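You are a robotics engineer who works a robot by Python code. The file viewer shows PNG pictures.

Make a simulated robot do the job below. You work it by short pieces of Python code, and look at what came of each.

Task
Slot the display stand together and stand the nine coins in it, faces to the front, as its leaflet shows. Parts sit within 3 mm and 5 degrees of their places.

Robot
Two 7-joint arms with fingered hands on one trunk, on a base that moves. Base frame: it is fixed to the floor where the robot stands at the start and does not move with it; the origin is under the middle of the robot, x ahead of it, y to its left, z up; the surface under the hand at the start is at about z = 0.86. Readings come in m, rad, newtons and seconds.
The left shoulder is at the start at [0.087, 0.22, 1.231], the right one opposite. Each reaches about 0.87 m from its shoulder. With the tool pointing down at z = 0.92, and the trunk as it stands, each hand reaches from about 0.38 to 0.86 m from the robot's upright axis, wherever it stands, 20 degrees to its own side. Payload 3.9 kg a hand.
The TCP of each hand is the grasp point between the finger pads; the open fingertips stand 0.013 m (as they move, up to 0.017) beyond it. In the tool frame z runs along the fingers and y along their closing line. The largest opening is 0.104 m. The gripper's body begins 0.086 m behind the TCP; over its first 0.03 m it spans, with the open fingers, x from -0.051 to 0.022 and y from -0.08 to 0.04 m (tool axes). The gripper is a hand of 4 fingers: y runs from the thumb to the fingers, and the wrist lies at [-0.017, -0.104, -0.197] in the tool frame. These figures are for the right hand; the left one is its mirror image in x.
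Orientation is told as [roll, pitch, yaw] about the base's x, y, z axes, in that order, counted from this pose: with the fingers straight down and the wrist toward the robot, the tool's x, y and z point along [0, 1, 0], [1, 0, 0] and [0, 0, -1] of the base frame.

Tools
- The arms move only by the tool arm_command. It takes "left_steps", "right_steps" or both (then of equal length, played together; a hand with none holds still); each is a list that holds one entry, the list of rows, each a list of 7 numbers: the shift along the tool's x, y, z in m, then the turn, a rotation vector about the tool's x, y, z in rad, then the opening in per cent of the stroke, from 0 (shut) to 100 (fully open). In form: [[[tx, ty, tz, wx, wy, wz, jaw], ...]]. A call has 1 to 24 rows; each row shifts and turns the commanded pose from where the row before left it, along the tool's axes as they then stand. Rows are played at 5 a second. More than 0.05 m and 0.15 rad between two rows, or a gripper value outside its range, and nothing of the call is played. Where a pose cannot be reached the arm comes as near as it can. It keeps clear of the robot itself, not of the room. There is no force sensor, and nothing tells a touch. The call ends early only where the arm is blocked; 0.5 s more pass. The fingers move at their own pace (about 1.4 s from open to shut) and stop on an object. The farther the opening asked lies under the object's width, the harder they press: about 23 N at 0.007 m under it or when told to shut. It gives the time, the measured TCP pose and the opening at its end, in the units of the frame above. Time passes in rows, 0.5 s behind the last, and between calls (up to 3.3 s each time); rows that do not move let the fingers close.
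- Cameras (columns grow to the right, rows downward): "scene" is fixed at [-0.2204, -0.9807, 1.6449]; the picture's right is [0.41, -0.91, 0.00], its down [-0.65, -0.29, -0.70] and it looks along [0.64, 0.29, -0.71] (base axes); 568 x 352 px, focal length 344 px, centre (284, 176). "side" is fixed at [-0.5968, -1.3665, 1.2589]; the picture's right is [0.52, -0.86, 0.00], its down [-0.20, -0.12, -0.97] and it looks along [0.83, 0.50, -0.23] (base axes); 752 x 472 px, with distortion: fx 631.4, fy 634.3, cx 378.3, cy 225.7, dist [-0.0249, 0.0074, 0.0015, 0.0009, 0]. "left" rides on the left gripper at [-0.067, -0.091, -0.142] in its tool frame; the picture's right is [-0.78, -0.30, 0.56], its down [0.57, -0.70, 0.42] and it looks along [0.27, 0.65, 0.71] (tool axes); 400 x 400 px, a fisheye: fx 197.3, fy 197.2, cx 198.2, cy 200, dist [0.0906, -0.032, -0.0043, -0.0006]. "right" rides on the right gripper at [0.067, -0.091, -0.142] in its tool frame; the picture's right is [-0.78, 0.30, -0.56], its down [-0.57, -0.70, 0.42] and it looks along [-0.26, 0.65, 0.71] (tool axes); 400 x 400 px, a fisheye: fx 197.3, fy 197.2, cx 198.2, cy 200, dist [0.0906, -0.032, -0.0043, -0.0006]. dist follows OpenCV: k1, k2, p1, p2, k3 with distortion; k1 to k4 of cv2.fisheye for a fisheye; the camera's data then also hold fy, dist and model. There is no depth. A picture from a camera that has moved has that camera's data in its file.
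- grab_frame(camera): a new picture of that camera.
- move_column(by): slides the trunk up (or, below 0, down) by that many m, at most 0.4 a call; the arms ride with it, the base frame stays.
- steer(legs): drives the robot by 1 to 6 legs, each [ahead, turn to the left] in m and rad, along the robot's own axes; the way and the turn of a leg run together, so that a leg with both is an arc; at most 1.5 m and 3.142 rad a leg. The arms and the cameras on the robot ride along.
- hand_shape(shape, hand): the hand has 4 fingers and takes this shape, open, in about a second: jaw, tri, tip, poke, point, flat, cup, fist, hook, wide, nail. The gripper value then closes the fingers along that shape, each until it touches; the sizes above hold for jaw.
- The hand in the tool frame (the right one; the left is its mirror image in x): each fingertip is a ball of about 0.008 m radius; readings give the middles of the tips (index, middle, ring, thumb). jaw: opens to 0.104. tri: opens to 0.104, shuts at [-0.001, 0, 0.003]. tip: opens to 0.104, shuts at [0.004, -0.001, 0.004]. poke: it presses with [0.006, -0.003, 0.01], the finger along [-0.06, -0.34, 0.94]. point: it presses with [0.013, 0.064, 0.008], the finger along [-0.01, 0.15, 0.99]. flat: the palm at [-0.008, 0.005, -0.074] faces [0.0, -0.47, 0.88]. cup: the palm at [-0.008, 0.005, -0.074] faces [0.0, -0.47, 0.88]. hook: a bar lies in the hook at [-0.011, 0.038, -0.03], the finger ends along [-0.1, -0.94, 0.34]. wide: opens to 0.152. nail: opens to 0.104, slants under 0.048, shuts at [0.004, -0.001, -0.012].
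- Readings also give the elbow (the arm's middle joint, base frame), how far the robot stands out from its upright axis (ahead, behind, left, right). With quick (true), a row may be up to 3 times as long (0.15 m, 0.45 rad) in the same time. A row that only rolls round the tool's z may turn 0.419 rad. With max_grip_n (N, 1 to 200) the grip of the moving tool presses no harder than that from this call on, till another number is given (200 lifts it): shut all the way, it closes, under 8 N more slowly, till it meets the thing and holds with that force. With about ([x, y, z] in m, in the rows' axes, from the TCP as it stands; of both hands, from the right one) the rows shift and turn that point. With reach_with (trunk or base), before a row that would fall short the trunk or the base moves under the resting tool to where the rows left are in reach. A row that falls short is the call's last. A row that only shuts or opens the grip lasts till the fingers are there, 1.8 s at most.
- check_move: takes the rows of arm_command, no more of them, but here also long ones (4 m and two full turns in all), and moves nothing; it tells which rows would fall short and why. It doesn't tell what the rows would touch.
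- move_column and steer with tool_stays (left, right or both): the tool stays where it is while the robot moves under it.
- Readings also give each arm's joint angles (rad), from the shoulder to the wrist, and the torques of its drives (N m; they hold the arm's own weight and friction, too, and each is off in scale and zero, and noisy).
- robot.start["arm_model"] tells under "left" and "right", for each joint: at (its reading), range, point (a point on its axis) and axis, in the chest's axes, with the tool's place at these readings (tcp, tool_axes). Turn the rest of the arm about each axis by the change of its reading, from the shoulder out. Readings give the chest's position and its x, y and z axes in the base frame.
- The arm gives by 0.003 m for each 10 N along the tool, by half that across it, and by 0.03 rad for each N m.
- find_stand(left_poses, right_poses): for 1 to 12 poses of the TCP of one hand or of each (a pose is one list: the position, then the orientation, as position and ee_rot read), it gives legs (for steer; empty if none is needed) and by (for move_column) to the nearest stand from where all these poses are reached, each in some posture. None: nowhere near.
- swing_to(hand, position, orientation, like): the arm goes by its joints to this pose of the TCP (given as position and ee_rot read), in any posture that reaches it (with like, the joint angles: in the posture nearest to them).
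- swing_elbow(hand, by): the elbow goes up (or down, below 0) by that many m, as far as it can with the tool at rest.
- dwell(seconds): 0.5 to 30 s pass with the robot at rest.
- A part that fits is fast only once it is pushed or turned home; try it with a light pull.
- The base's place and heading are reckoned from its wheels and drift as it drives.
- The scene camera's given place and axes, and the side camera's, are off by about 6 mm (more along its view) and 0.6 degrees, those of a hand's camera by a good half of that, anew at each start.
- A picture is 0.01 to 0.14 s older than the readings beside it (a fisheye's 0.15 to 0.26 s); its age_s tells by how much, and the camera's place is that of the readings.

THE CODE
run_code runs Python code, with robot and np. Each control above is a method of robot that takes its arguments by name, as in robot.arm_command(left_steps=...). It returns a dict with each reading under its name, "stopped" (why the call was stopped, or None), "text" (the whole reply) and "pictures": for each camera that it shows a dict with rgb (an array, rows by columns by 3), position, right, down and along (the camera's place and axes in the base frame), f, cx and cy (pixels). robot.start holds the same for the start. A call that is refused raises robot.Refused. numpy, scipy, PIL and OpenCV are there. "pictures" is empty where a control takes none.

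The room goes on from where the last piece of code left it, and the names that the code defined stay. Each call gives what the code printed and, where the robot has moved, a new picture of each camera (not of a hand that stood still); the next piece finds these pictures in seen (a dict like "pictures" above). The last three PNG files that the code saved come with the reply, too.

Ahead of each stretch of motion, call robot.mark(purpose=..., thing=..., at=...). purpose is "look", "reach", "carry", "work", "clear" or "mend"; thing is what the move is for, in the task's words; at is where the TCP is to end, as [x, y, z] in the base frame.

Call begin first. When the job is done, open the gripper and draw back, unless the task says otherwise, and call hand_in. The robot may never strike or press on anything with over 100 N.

Request:
begin()

```text
The code runs in /workdir/runs/start0.
time: 0.0
left_position: [0.5407, -0.0222, 1.1155]
left_ee_rot: [0.0, 0.001, 0.0]
left_width: 0.1035
left_shape: jaw
left_fingertips: [[-0.0121, 0.0592, 0.003], [0.0112, 0.0604, 0.0033], [0.0357, 0.0604, 0.0], [0.0006, -0.0602, 0.0009]]
left_joint angles: [0.984, 0.318, -0.705, 1.972, 0.442, -2.005, 1.107]
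left_joint torques: [17.69, -0.22, 7.9, 2.85, -0.85, 0.53, 0.15]
left_elbow: [0.3411, 0.2504, 1.0907]
right_position: [0.4315, -0.4481, 1.1893]
right_ee_rot: [0.002, 0.0, -0.001]
right_width: 0.1033
right_shape: jaw
right_fingertips: [[0.0123, 0.0593, 0.0033], [-0.0112, 0.0599, 0.0045], [-0.0357, 0.0589, -0.0007], [-0.0003, -0.0596, 0.0009]]
right_joint angles: [0.024, 1.138, 0.716, 2.215, 1.311, -1.815, 0.346]
right_joint torques: [8.85, 12.34, 8.53, 1.15, -0.79, 0.71, 0.16]
right_elbow: [0.0969, -0.4931, 1.1192]
trunk travel left (down, up): [-0.675, 0.265]
robot x, y, heading: [0.0023, -0.0043, 0.002]
stands out: [0.619, 0.235, 0.319, 0.566]
chest position: [0.0006, -0.0019, 1.2214]
chest axes: [[1.0, 0.0, -0.0002], [0.0, 1.0, 0.0002], [0.0002, -0.0002, 1.0]]
at 0 s; pictures: scene, right, left, side
```

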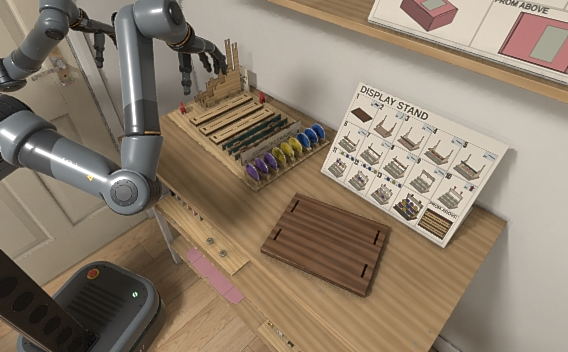

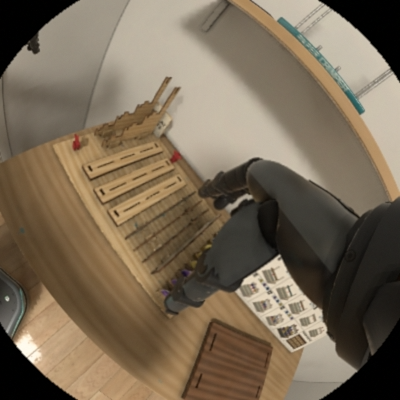

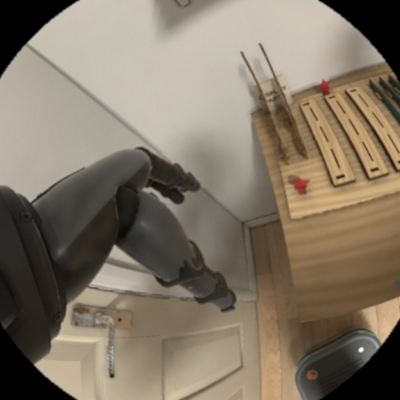

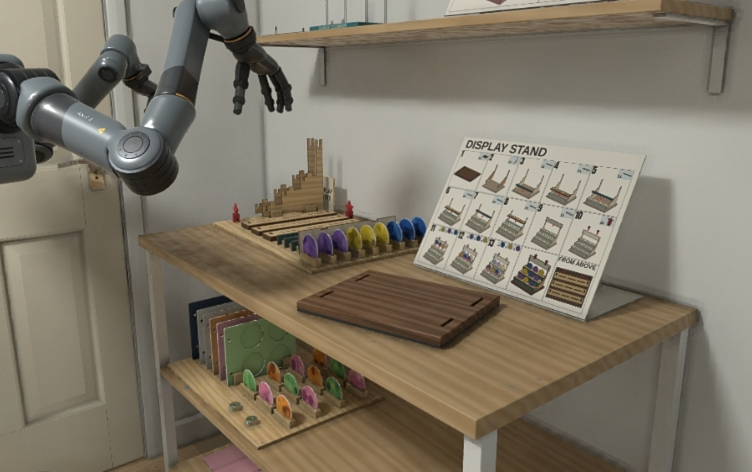

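```python
from PIL import Image
import cv2, os
print(robot.start.keys())
P=robot.start['pictures']
for k,v in P.items():
    print(k,{a:(b if a!='rgb' else b.shape) for a,b in v.items()})
    Image.fromarray(v['rgb']).save(f'{k}0.png')
def crop(img,x0,y0,x1,y1,s,name):
    Image.fromarray(img[y0:y1,x0:x1]).resize((int((x1-x0)*s),int((y1-y0)*s)),Image.BICUBIC).save(name)
crop(P['side']['rgb'],405,125,660,330,6,'a.png')
crop(P['scene']['rgb'],310,70,520,260,6,'b.png')
crop(P['side']['rgb'],200,125,440,290,6,'c.png')
print(robot.start['arm_model'])
print(os.getcwd())
```

```text
dict_keys(['stopped', 'text', 'time', 'left_position', 'left_ee_rot', 'left_width', 'left_shape', 'left_fingertips', 'left_joint angles', 'left_joint torques', 'left_elbow', 'right_position', 'right_ee_rot', 'right_width', 'right_shape', 'right_fingertips', 'right_joint angles', 'right_joint torques', 'right_elbow', 'trunk travel left (down, up)', 'robot x, y, heading', 'stands out', 'chest position', 'chest axes', 'pictures', 'arm_model'])
scene {'position': array([-0.2204, -0.9807,  1.6449]), 'right': array([ 0.4111, -0.9116,  0.    ]), 'down': array([-0.648 , -0.2922, -0.7034]), 'along': array([ 0.6412,  0.2892, -0.7108]), 'f': 344.4, 'cx': 284.0, 'cy': 176.0, 'age_s': 0.097, 'rgb': (352, 568, 3)}
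right {'position': array([ 0.3395, -0.3805,  1.3307]), 'right': array([ 0.2966, -0.7757,  0.557 ]), 'down': array([-0.7006, -0.5731, -0.425 ]), 'along': array([ 0.6489, -0.2641, -0.7135]), 'f': 197.3, 'cx': 198.2, 'cy': 200.0, 'fy': 197.2, 'dist': array([ 0.0906, -0.032 , -0.0043, -0.0006]), 'model': 'fisheye', 'age_s': 0.199, 'rgb': (400, 400, 3)}
left {'position': array([ 0.4512, -0.0893,  1.2572]), 'right': array([-0.2965, -0.7756, -0.5574]), 'down': array([-0.7013,  0.573 , -0.4241]), 'along': array([ 0.6482,  0.2651, -0.7137]), 'f': 197.3, 'cx': 198.2, 'cy': 200.0, 'fy': 197.2, 'dist': array([ 0.0906, -0.032 , -0.0043, -0.0006]), 'model': 'fisheye', 'age_s': 0.195, 'rgb': (400, 400, 3)}
side {'position': array([-0.5968, -1.3665,  1.2589]), 'right': array([ 0.5158, -0.8567,  0.    ]), 'down': array([-0.198 , -0.1192, -0.9729]), 'along': array([ 0.8335,  0.5019, -0.2311]), 'f': 631.4, 'cx': 378.3, 'cy': 225.7, 'fy': 634.3, 'dist': array([-0.0249,  0.0074,  0.0015,  0.0009,  0.    ]), 'model': 'radial', 'age_s': 0.107, 'rgb': (472, 752, 3)}
{'left': {'at': [0.98402, 0.31713, -0.70494, 1.97292, 0.44139, -2.00591, 1.10654], 'range': [[-1.15192, 2.96706], [-0.40143, 2.56563], [-2.56563, 2.56563], [0.03491, 2.51327], [-2.86234, 2.86234], [-2.00713, 2.00713], [-3.00197, 3.00197]], 'point': [[0.0698, 0.1537, 0.0001], [0.0869, 0.2205, 0.0088], [0.1591, 0.2361, -0.0366], [0.3405, 0.2486, -0.1305], [0.3761, 0.1557, -0.0767], [0.4364, -0.0046, 0.0912], [0.4695, -0.0046, 0.0472]], 'axis': [[0.0, -0.9554, -0.2954], [0.5536, -0.246, 0.7957], [-0.8327, -0.1798, 0.5237], [-0.3479, -0.5661, -0.7474], [-0.0706, 0.8107, -0.5812], [-0.7139, -0.448, -0.5382], [-0.602, 0.0001, 0.7985]], 'slides': [False, False, False, False, False, False, False], 'tcp': [0.5409, -0.0215, -0.1054], 'tool_axes':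 [[-0.0001, 1.0, -0.0002], [1.0, 0.0001, 0.0002], [0.0002, -0.0002, -1.0]]}, 'right': {'at': [0.02391, 1.1383, 0.71628, 2.21552, 1.31092, -1.81444, 0.34645], 'range': [[-1.15192, 2.96706], [-0.40143, 2.56563], [-2.56563, 2.56563], [0.03491, 2.51327], [-2.86234, 2.86234], [-2.00713, 2.00713], [-3.00197, 3.00197]], 'point': [[0.0698, -0.1533, 0.0001], [0.0703, -0.2229, 0.0001], [0.0717, -0.3016, -0.0362], [0.0971, -0.4934, -0.1027], [0.1744, -0.4839, -0.0208], [0.3263, -0.4653, 0.1638], [0.3595, -0.4653, 0.1199]], 'axis': [[0.0, -0.9553, 0.2957], [-0.9997, -0.0071, -0.023], [0.0161, -0.908, -0.4188], [-0.6699, -0.3207, 0.6696], [0.5836, 0.33, 0.7419], [0.2713, -0.9404, 0.2048], [0.6019, -0.0003, -0.7986]], 'slides': [False, False, False, False, False, False, False], 'tcp': [0.4308, -0.4486, -0.0327], 'tool_axes': [[-0.0002, 1.0, -0.0005], [1.0, 0.0002, 0.0001], [0.0001, -0.0005, -1.0]]}}
/workdir/runs/start0
at 0 s; pictures: a.png, b.png, c.png
```

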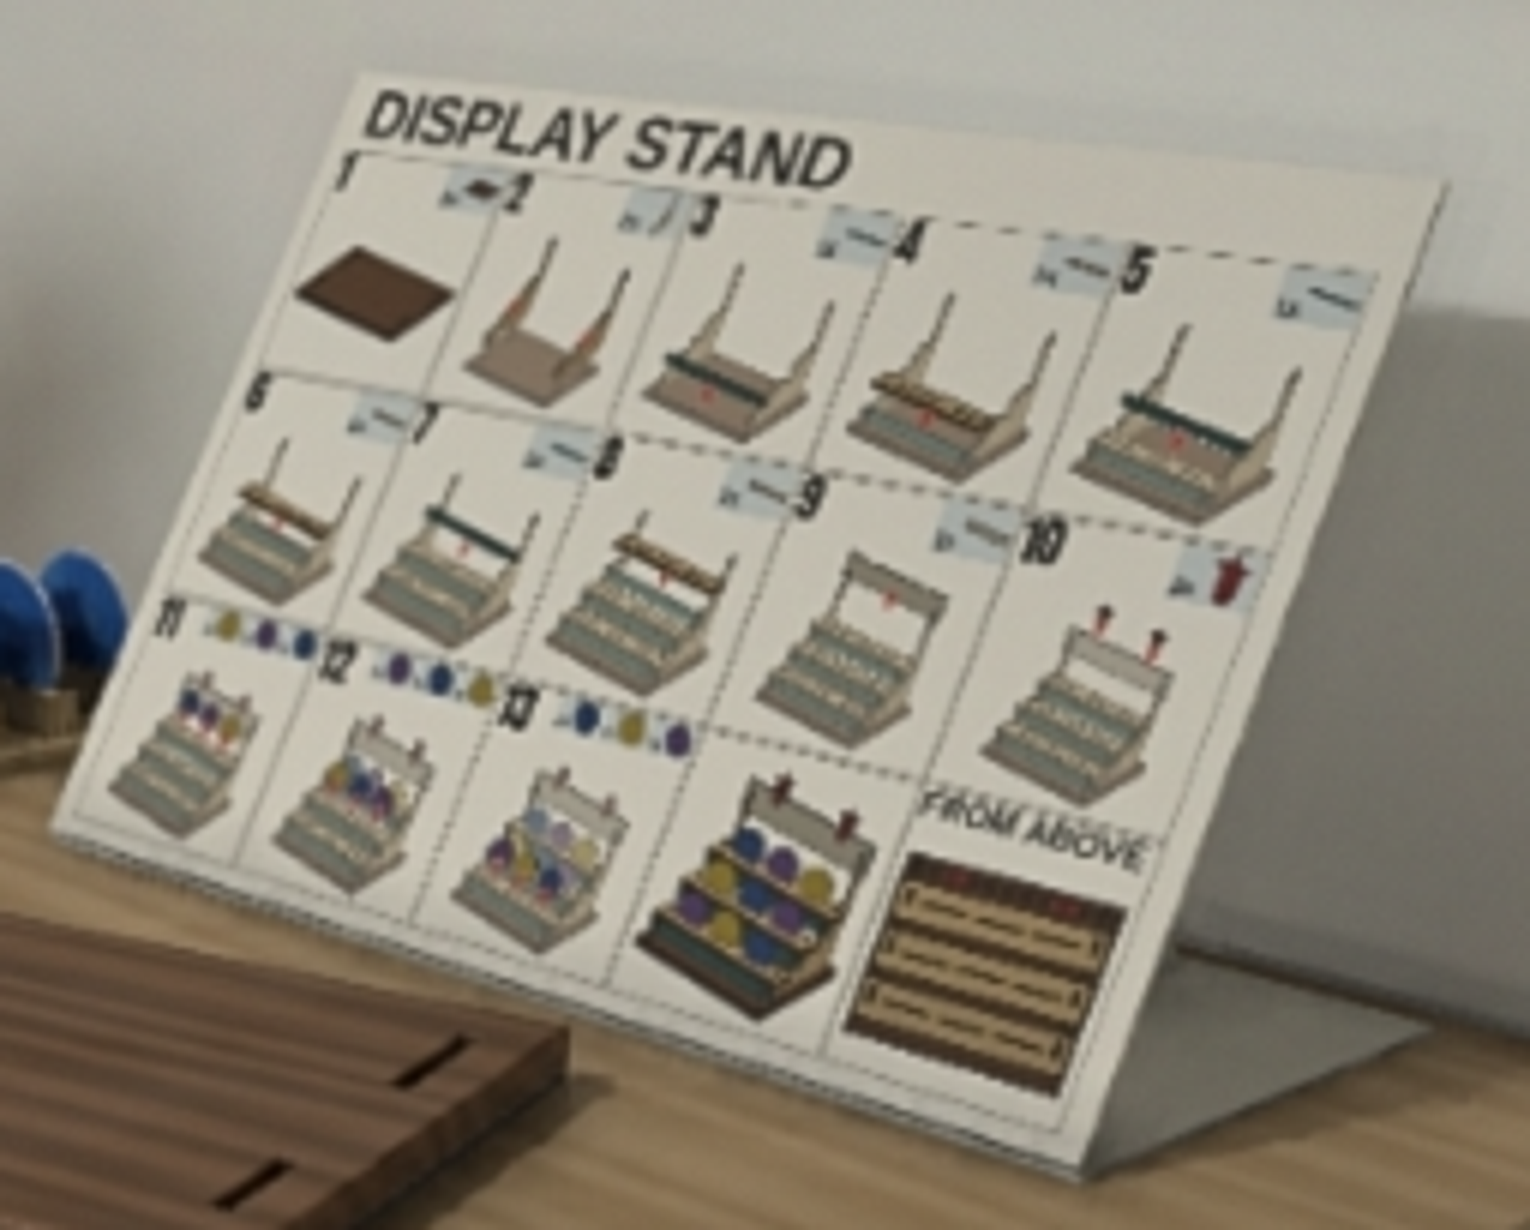

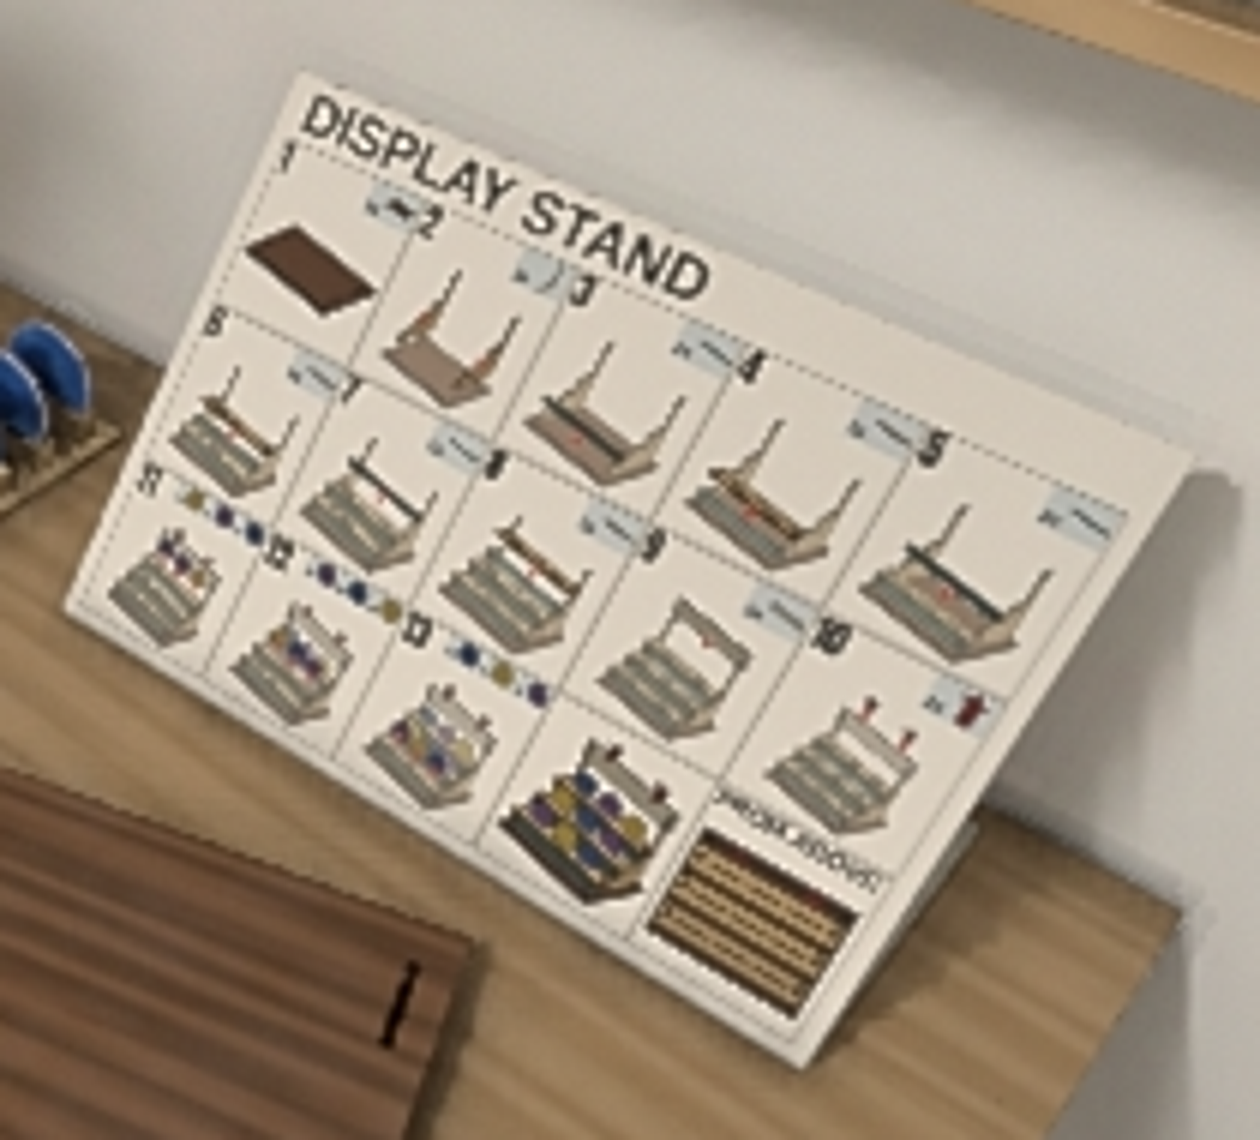

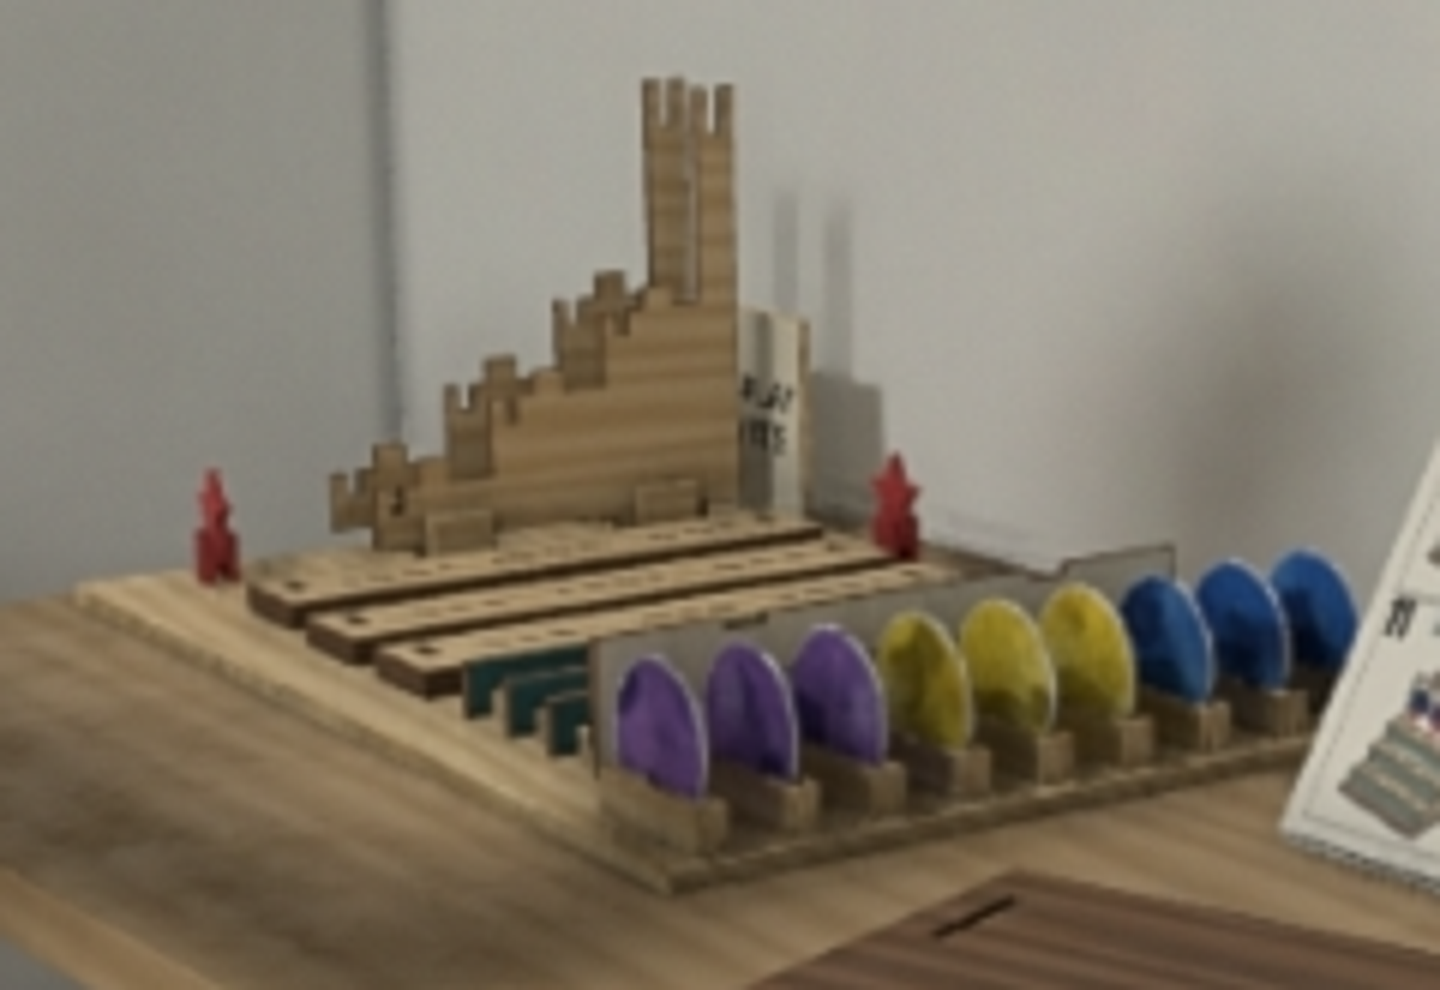

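```python
def grab(cam,n=6):
    fr=[robot.grab_frame(camera=cam)['pictures'][cam] for i in range(n)]
    d=dict(fr[-1]); d['rgb']=np.clip(np.mean([f['rgb'].astype(float) for f in fr],0)+.5,0,255).astype(np.uint8)
    return d
r=robot.grab_frame(camera='scene'); print(r['text'])
I0={c:grab(c,8) for c in ['scene','side','left','right']}
def crop(img,x0,y0,x1,y1,s,name):
    Image.fromarray(img[y0:y1,x0:x1]).resize((int((x1-x0)*s),int((y1-y0)*s)),Image.LANCZOS).save(name)
crop(I0['scene']['rgb'],160,30,340,200,8,'a.png')
crop(I0['right']['rgb'],40,60,240,320,6,'b.png')
crop(I0['left']['rgb'],230,30,400,230,7,'c.png')
print(robot.grab_frame(camera='scene')['text'])
```

```text
taken
taken
at 0 s; pictures: a.png, b.png, c.png
```

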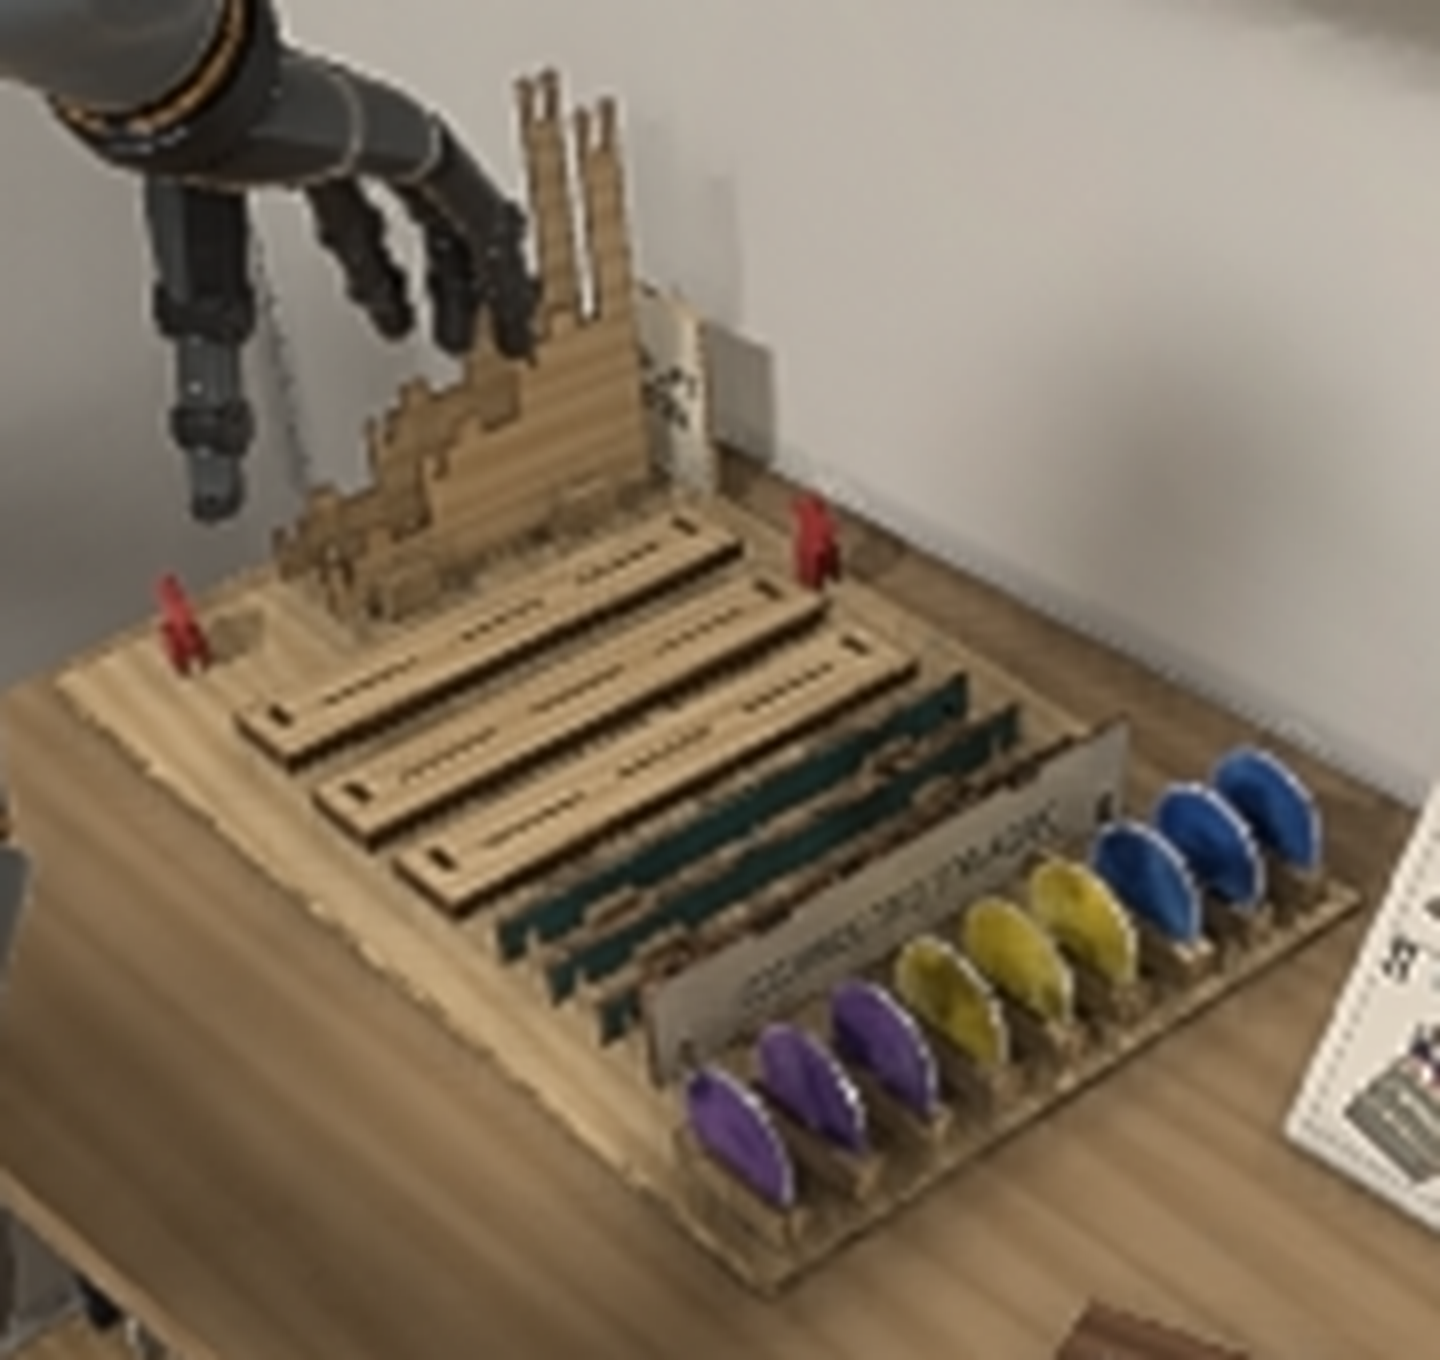

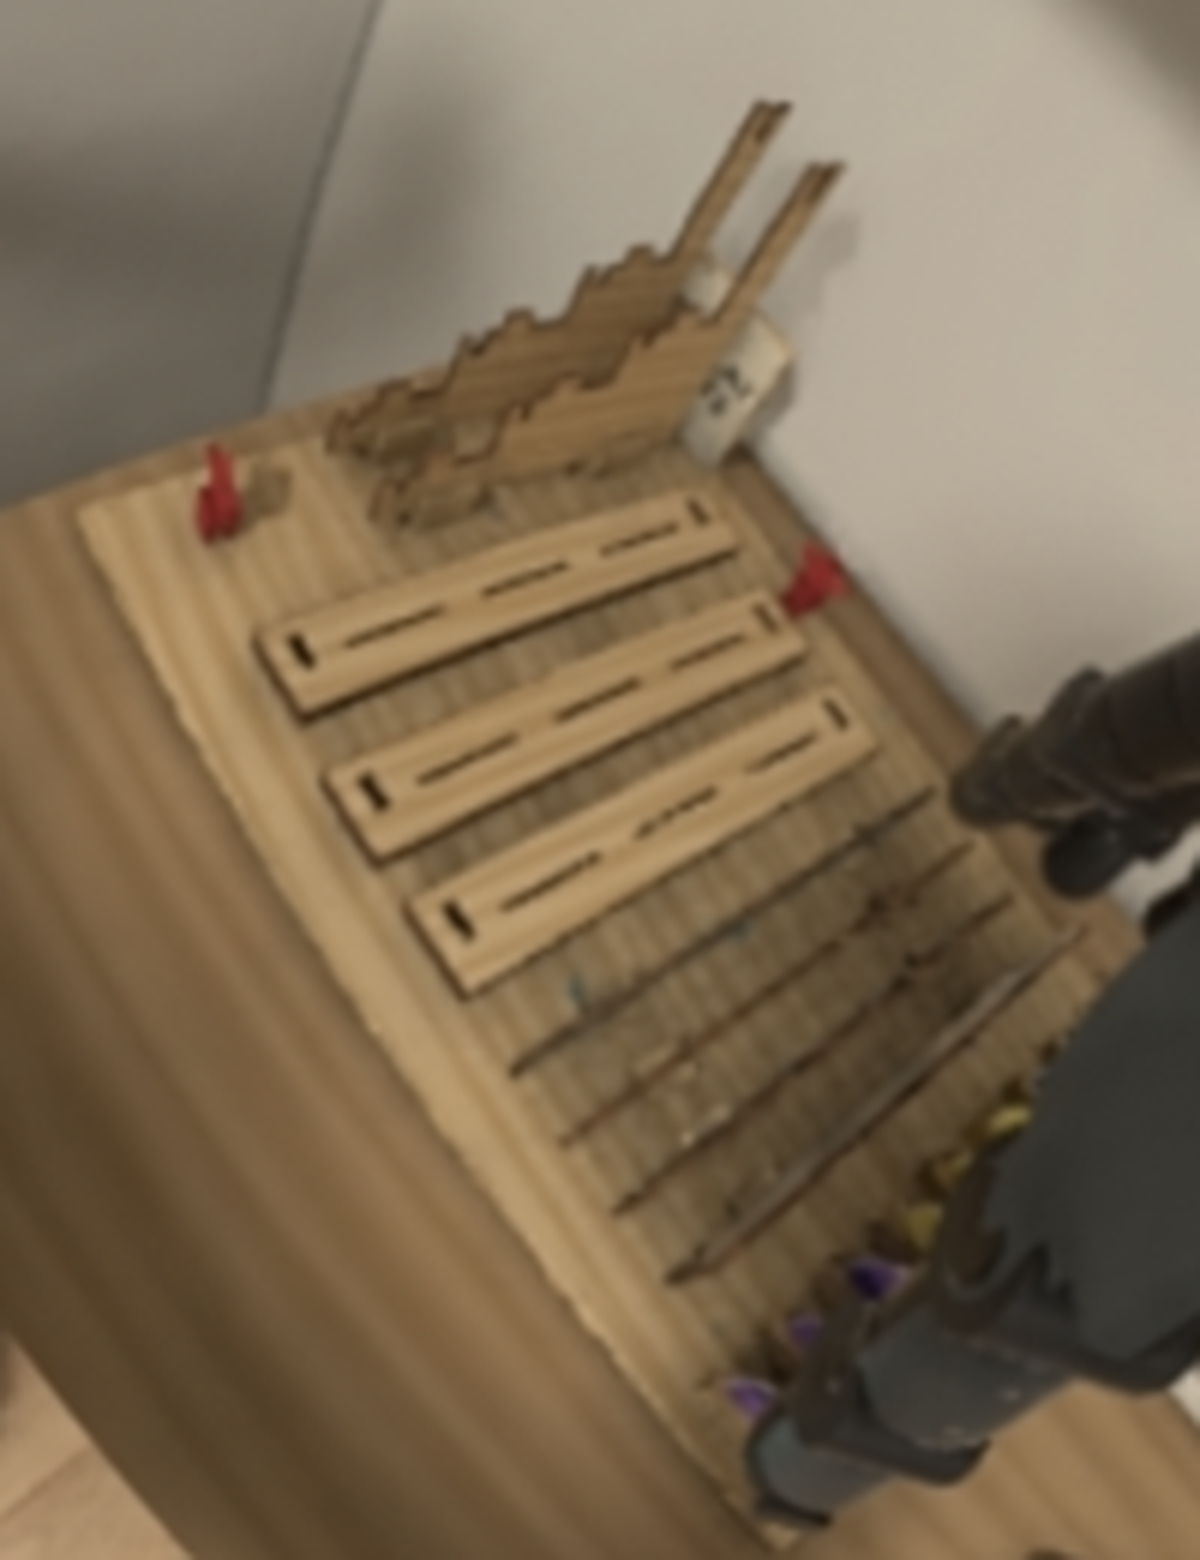

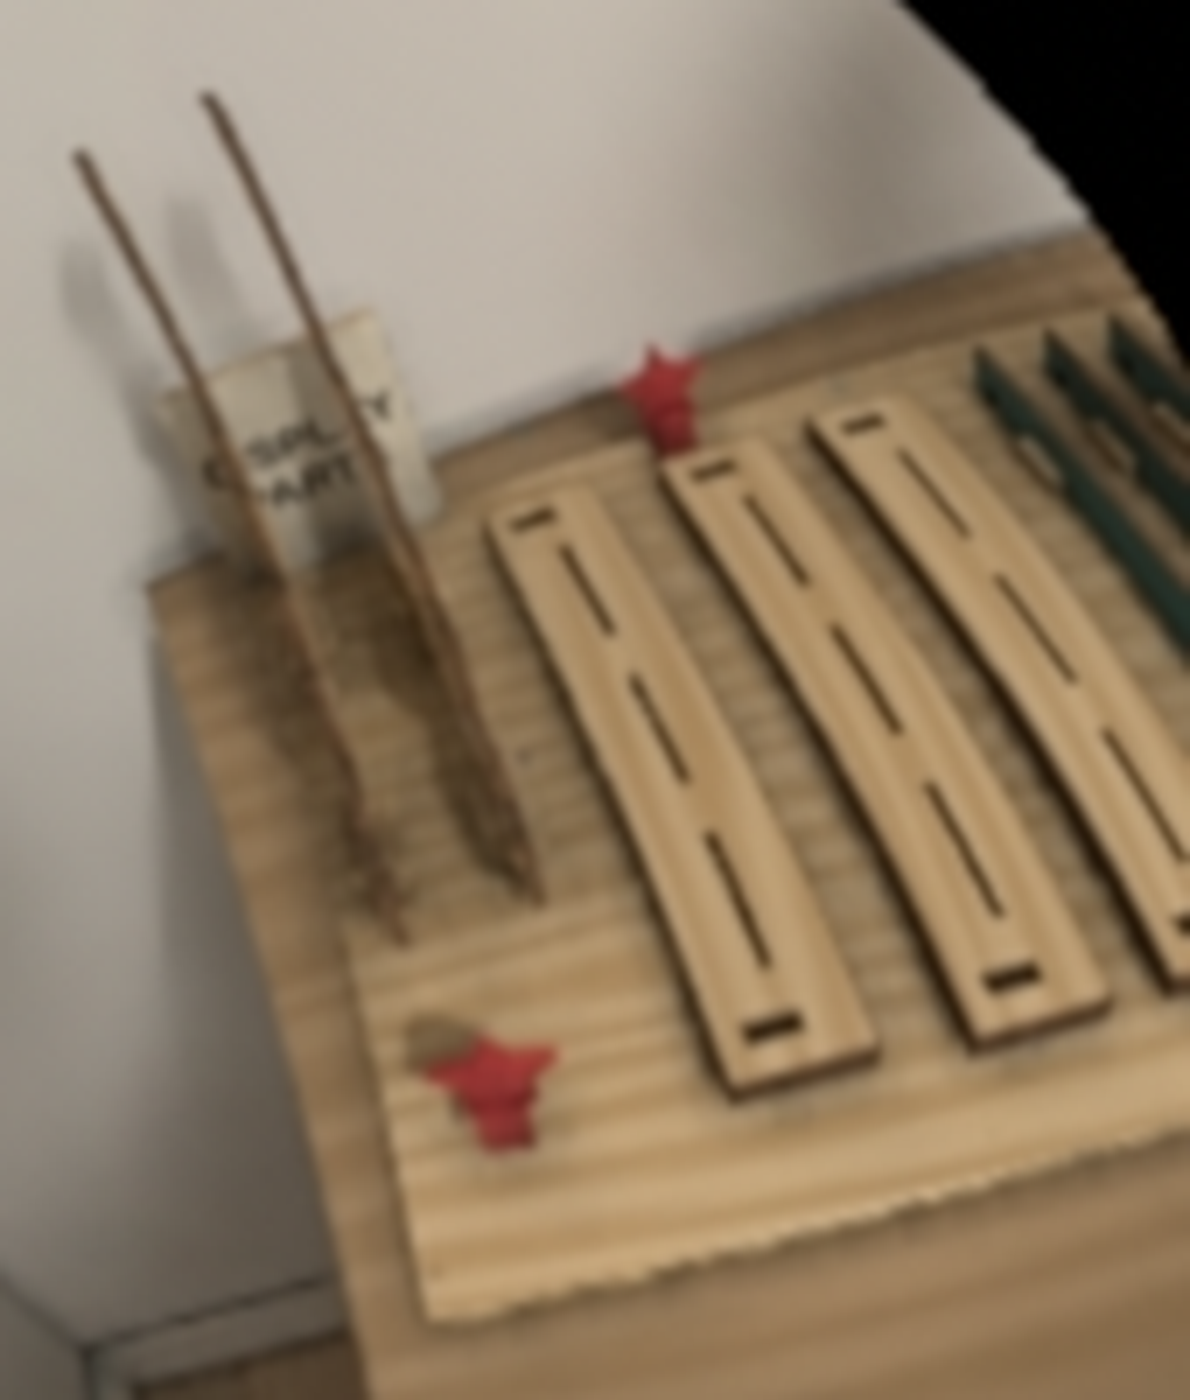

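```python
lib = r'''
import numpy as np, cv2
from PIL import Image, ImageDraw
from scipy.spatial.transform import Rotation as Rot
from scipy.optimize import least_squares
def camR(c):
    R=np.array([c['right'],c['down'],c['along']],float).T
    u,s,vt=np.linalg.svd(R); return u@vt
def proj_c(c,X):
    m=c.get('model'); fx=c['f']; fy=c.get('fy',fx)
    if m=='fisheye':
        r=np.hypot(X[...,0],X[...,1])+1e-12; th=np.arctan2(r,X[...,2]); k=c['dist']
        td=th*(1+k[0]*th**2+k[1]*th**4+k[2]*th**6+k[3]*th**8)
        x=X[...,0]/r*td; y=X[...,1]/r*td
    else:
        x=X[...,0]/X[...,2]; y=X[...,1]/X[...,2]
        if m=='radial':
            k1,k2,p1,p2,k3=c['dist']; r2=x*x+y*y; d=1+k1*r2+k2*r2**2+k3*r2**3
            x,y=x*d+2*p1*x*y+p2*(r2+2*x*x), y*d+p1*(r2+2*y*y)+2*p2*x*y
    return np.stack([fx*x+c['cx'],fy*y+c['cy']],-1)
def proj(c,P):
    return proj_c(c,(np.asarray(P,float)-c['position'])@camR(c))
def ray_c(c,uv):
    uv=np.asarray(uv,float); m=c.get('model'); fx=c['f']; fy=c.get('fy',fx)
    x=(uv[...,0]-c['cx'])/fx; y=(uv[...,1]-c['cy'])/fy
    if m=='fisheye':
        td=np.hypot(x,y)+1e-12; th=td.copy(); k=c['dist']
        for i in range(20):
            th=th-(th*(1+k[0]*th**2+k[1]*th**4+k[2]*th**6+k[3]*th**8)-td)/(1+3*k[0]*th**2+5*k[1]*th**4+7*k[2]*th**6+9*k[3]*th**8)
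        d=np.stack([x/td*np.sin(th),y/td*np.sin(th),np.cos(th)],-1)
    else:
        if m=='radial':
            k1,k2,p1,p2,k3=c['dist']; x0,y0=x,y
            for i in range(20):
                r2=x*x+y*y; dd=1+k1*r2+k2*r2**2+k3*r2**3
                x,y=(x0-2*p1*x*y-p2*(r2+2*x*x))/dd,(y0-p1*(r2+2*y*y)-2*p2*x*y)/dd
        d=np.stack([x,y,np.ones_like(x)],-1); d/=np.linalg.norm(d,axis=-1,keepdims=True)
    return d
def ray(c,uv): return ray_c(c,uv)@camR(c).T
def onplane(c,uv,p0,n=(0,0,1)):
    if np.isscalar(p0): p0=np.array([0,0,p0])
    d=ray(c,uv); n=np.asarray(n,float); t=((np.asarray(p0)-c['position'])@n)/(d@n)
    return c['position']+d*np.asarray(t)[...,None]
def tri(obs):
    A=np.zeros((3,3)); b=np.zeros(3)
    for c,uv in obs:
        d=ray(c,uv); M=np.eye(3)-np.outer(d,d); A+=M; b+=M@c['position']
    p=np.linalg.solve(A,b)
    p=least_squares(lambda p:np.concatenate([proj(c,p)-uv for c,uv in obs]),p).x
    return p,np.round(np.array([proj(c,p)-uv for c,uv in obs]),2)
def samp(c,P,interp=cv2.INTER_CUBIC):
    uv=proj(c,P).astype(np.float32)-0.5
    return cv2.remap(c['rgb'],uv[...,0],uv[...,1],interp)
def ortho(c,o,ex,ey,xr,yr,res=0.0004,grid=0.01,name=None,lab=2,pts=None,lines=None,gain=1.0):
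    # picture right = ex, picture up = ey
    o,ex,ey=[np.asarray(a,float) for a in (o,ex,ey)]
    xs=np.arange(xr[0],xr[1],res)+res/2; ys=np.arange(yr[1],yr[0],-res)-res/2
    P=o+xs[None,:,None]*ex+ys[:,None,None]*ey
    a=samp(c,P)
    if gain!=1: a=np.clip(255*(a/255.)**(1/gain),0,255).astype(np.uint8)
    im=Image.fromarray(a); d=ImageDraw.Draw(im,'RGBA')
    if grid:
        for i in range(int(np.ceil(xr[0]/grid)),int(np.floor(xr[1]/grid))+1):
            u=(i*grid-xr[0])/res
            for j in range(int(np.ceil(yr[0]/grid)),int(np.floor(yr[1]/grid))+1):
                v=(yr[1]-j*grid)/res; d.line([u-2,v,u+2,v],fill=(0,255,255,200)); d.line([u,v-2,u,v+2],fill=(0,255,255,200))
            if i%lab==0: d.text((u+2,2),'%d'%round(i*grid*1000),fill=(255,255,0,255))
        for j in range(int(np.ceil(yr[0]/grid)),int(np.floor(yr[1]/grid))+1):
            if j%lab==0: d.text((2,(yr[1]-j*grid)/res-5),'%d'%round(j*grid*1000),fill=(255,255,0,255))
    def topx(p):
        n=np.cross(ex,ey); dd=np.asarray(p)-c['position']; q=c['position']+dd*((o-c['position'])@n)/(dd@n)
        return (((q-o)@ex-xr[0])/res,(yr[1]-(q-o)@ey)/res)
    for L in (lines or []): d.line([topx(p) for p in L],fill=(0,255,0,170))
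    for p in (pts if pts is not None else []):
        u,v=topx(p); d.ellipse([u-2,v-2,u+2,v+2],outline=(255,0,255,255))
    if name: im.save(name)
    return im
def hcat(ims,name=None):
    W=sum(i.width for i in ims)+4*(len(ims)-1); H=max(i.height for i in ims); o=Image.new('RGB',(W,H)); x=0
    for i in ims: o.paste(i,(x,0)); x+=i.width+4
    if name:o.save(name)
    return o
def vcat(ims,name=None):
    H=sum(i.height for i in ims)+4*(len(ims)-1); W=max(i.width for i in ims); o=Image.new('RGB',(W,H)); y=0
    for i in ims: o.paste(i,(0,y)); y+=i.height+4
    if name:o.save(name)
    return o
def zoom(c,x0,y0,x1,y1,s,name=None,pts=None,lines=None,gain=1.0,tick=10):
    x0,y0,x1,y1=[int(round(a)) for a in (x0,y0,x1,y1)]
    im=Image.fromarray(c['rgb']).crop((x0,y0,x1,y1)).resize((int((x1-x0)*s),int((y1-y0)*s)),Image.BICUBIC)
    if gain!=1: im=Image.fromarray(np.clip(255*(np.array(im)/255.)**(1/gain),0,255).astype(np.uint8))
    d=ImageDraw.Draw(im,'RGBA')
    if tick:
        for x in range(-(-x0//tick)*tick,x1,tick): d.line([(x-x0)*s,0,(x-x0)*s,6],fill=(255,255,0,255)); d.text(((x-x0)*s+2,6),str(x),fill=(255,255,0,255))
        for y in range(-(-y0//tick)*tick,y1,tick): d.line([0,(y-y0)*s,6,(y-y0)*s],fill=(255,255,0,255)); d.text((8,(y-y0)*s-5),str(y),fill=(255,255,0,255))
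    for L in (lines or []):
        L=np.asarray(L); Q=np.concatenate([np.linspace(L[i],L[i+1],8) for i in range(len(L)-1)])
        d.line([tuple(p) for p in (proj(c,Q)-[x0,y0])*s],fill=(0,255,0,170))
    if pts is not None:
        for u,v in (proj(c,np.asarray(pts).reshape(-1,3))-[x0,y0])*s: d.ellipse([u-3,v-3,u+3,v+3],outline=(0,255,255,255))
    if name: im.save(name)
    return im
R0=np.array([[0,1,0],[1,0,0],[0,0,-1.]]).T
def rpy2R(e): return Rot.from_euler('xyz',e).as_matrix()@R0
def R2rpy(R): return Rot.from_matrix(R@R0.T).as_euler('xyz')
def Rz(a): return Rot.from_euler('z',a).as_matrix()
def Ry(a): return Rot.from_euler('y',a).as_matrix()
def Rx(a): return Rot.from_euler('x',a).as_matrix()
'''
open('lib.py','w').write(lib); exec(lib)
np.set_printoptions(precision=4,suppress=True,linewidth=160)
a=ortho(I0['scene'],[0,0,0.875],[0,-1,0],[1,0,0],(0.05,1.05),(0.25,0.85),res=0.0007,grid=0.05,lab=1,name='a.png')
a=ortho(I0['right'],[0,0,0.875],[0,-1,0],[1,0,0],(0.05,1.05),(0.25,0.85),res=0.0007,grid=0.05,lab=1,name='b.png')
a=ortho(I0['side'],[0,0,0.875],[0,-1,0],[1,0,0],(0.05,1.05),(0.25,0.85),res=0.0007,grid=0.05,lab=1,name='c.png')
```

```text
at 0 s; pictures: a.png, b.png, c.png
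```

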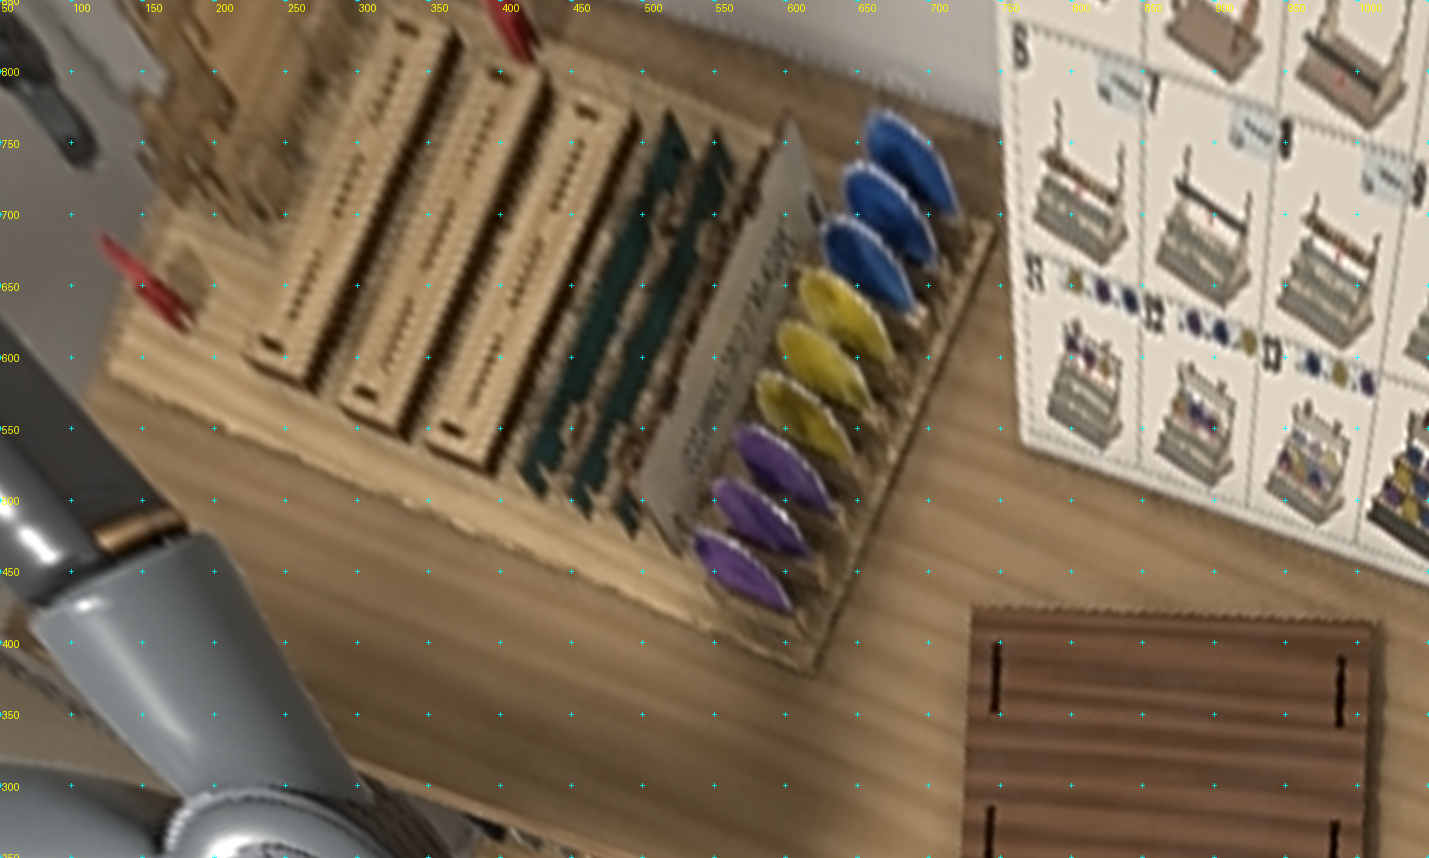

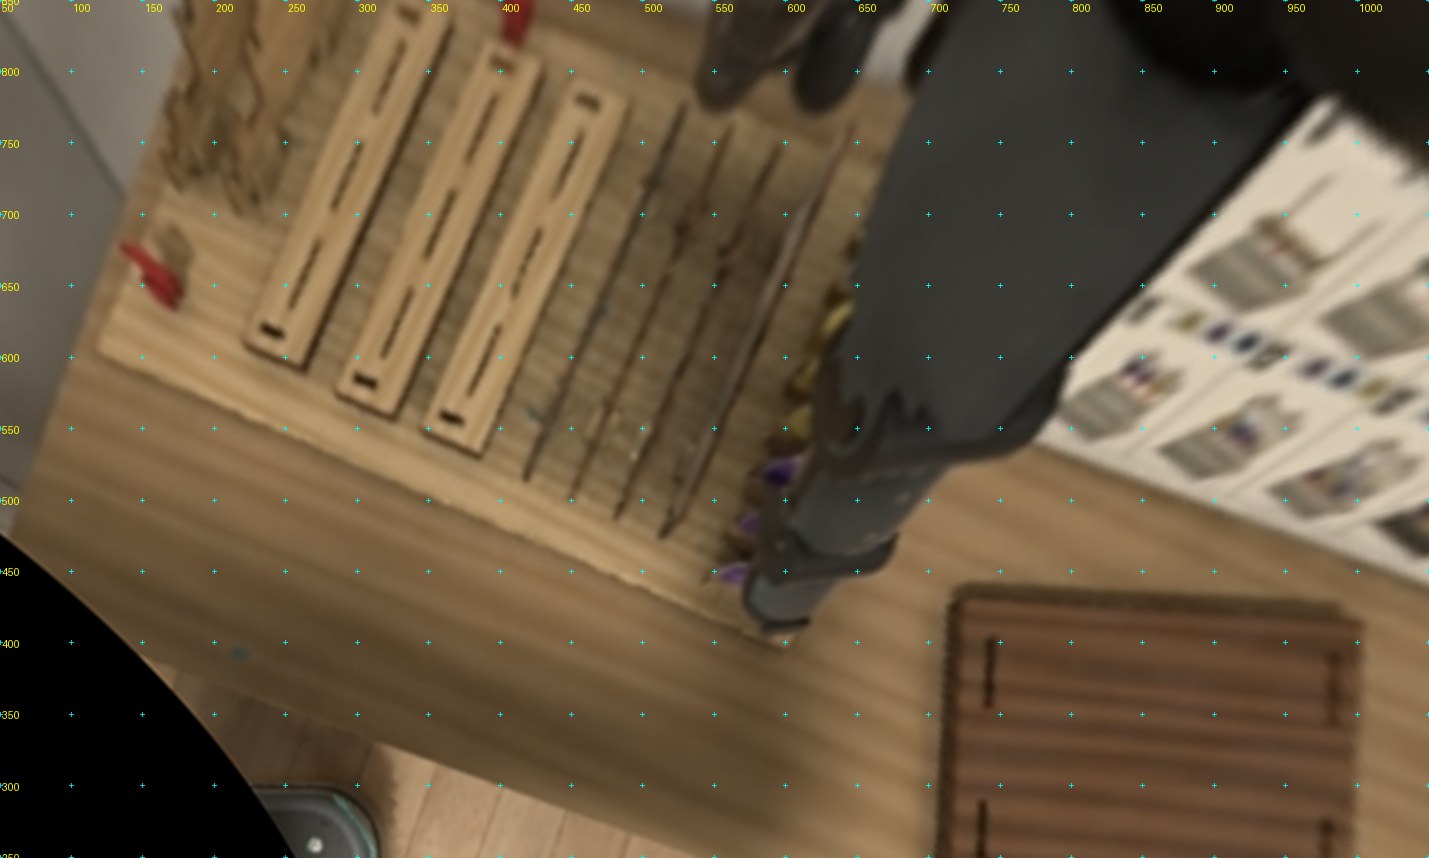

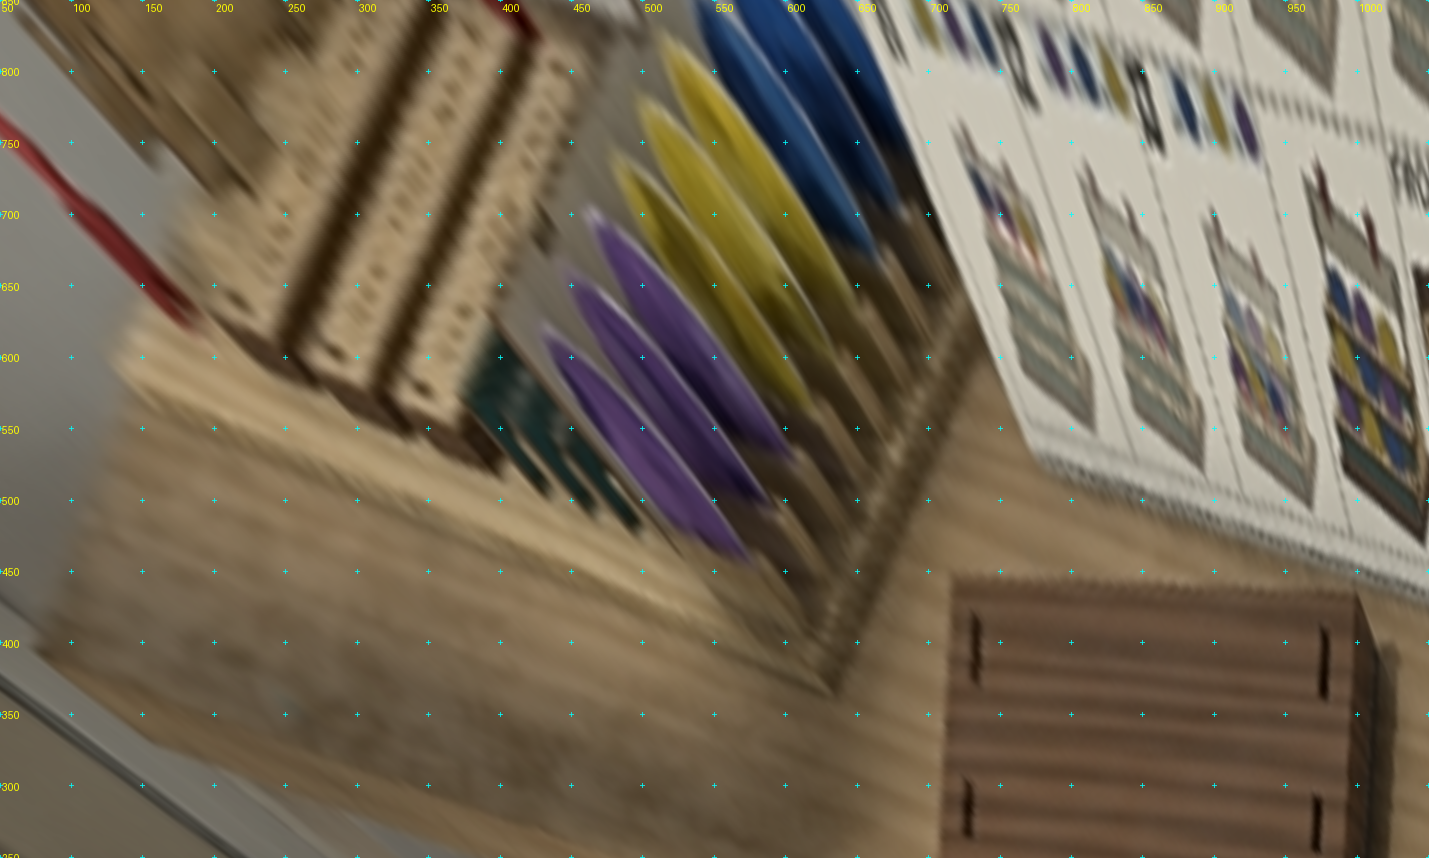

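```python
zoom(I0['scene'],250,185,400,305,9,'a.png')
zoom(I0['side'],285,255,515,360,6,'b.png')
zoom(I0['right'],170,305,290,400,11,'c.png')
```

```text
at 0 s; pictures: a.png, b.png, c.png
```

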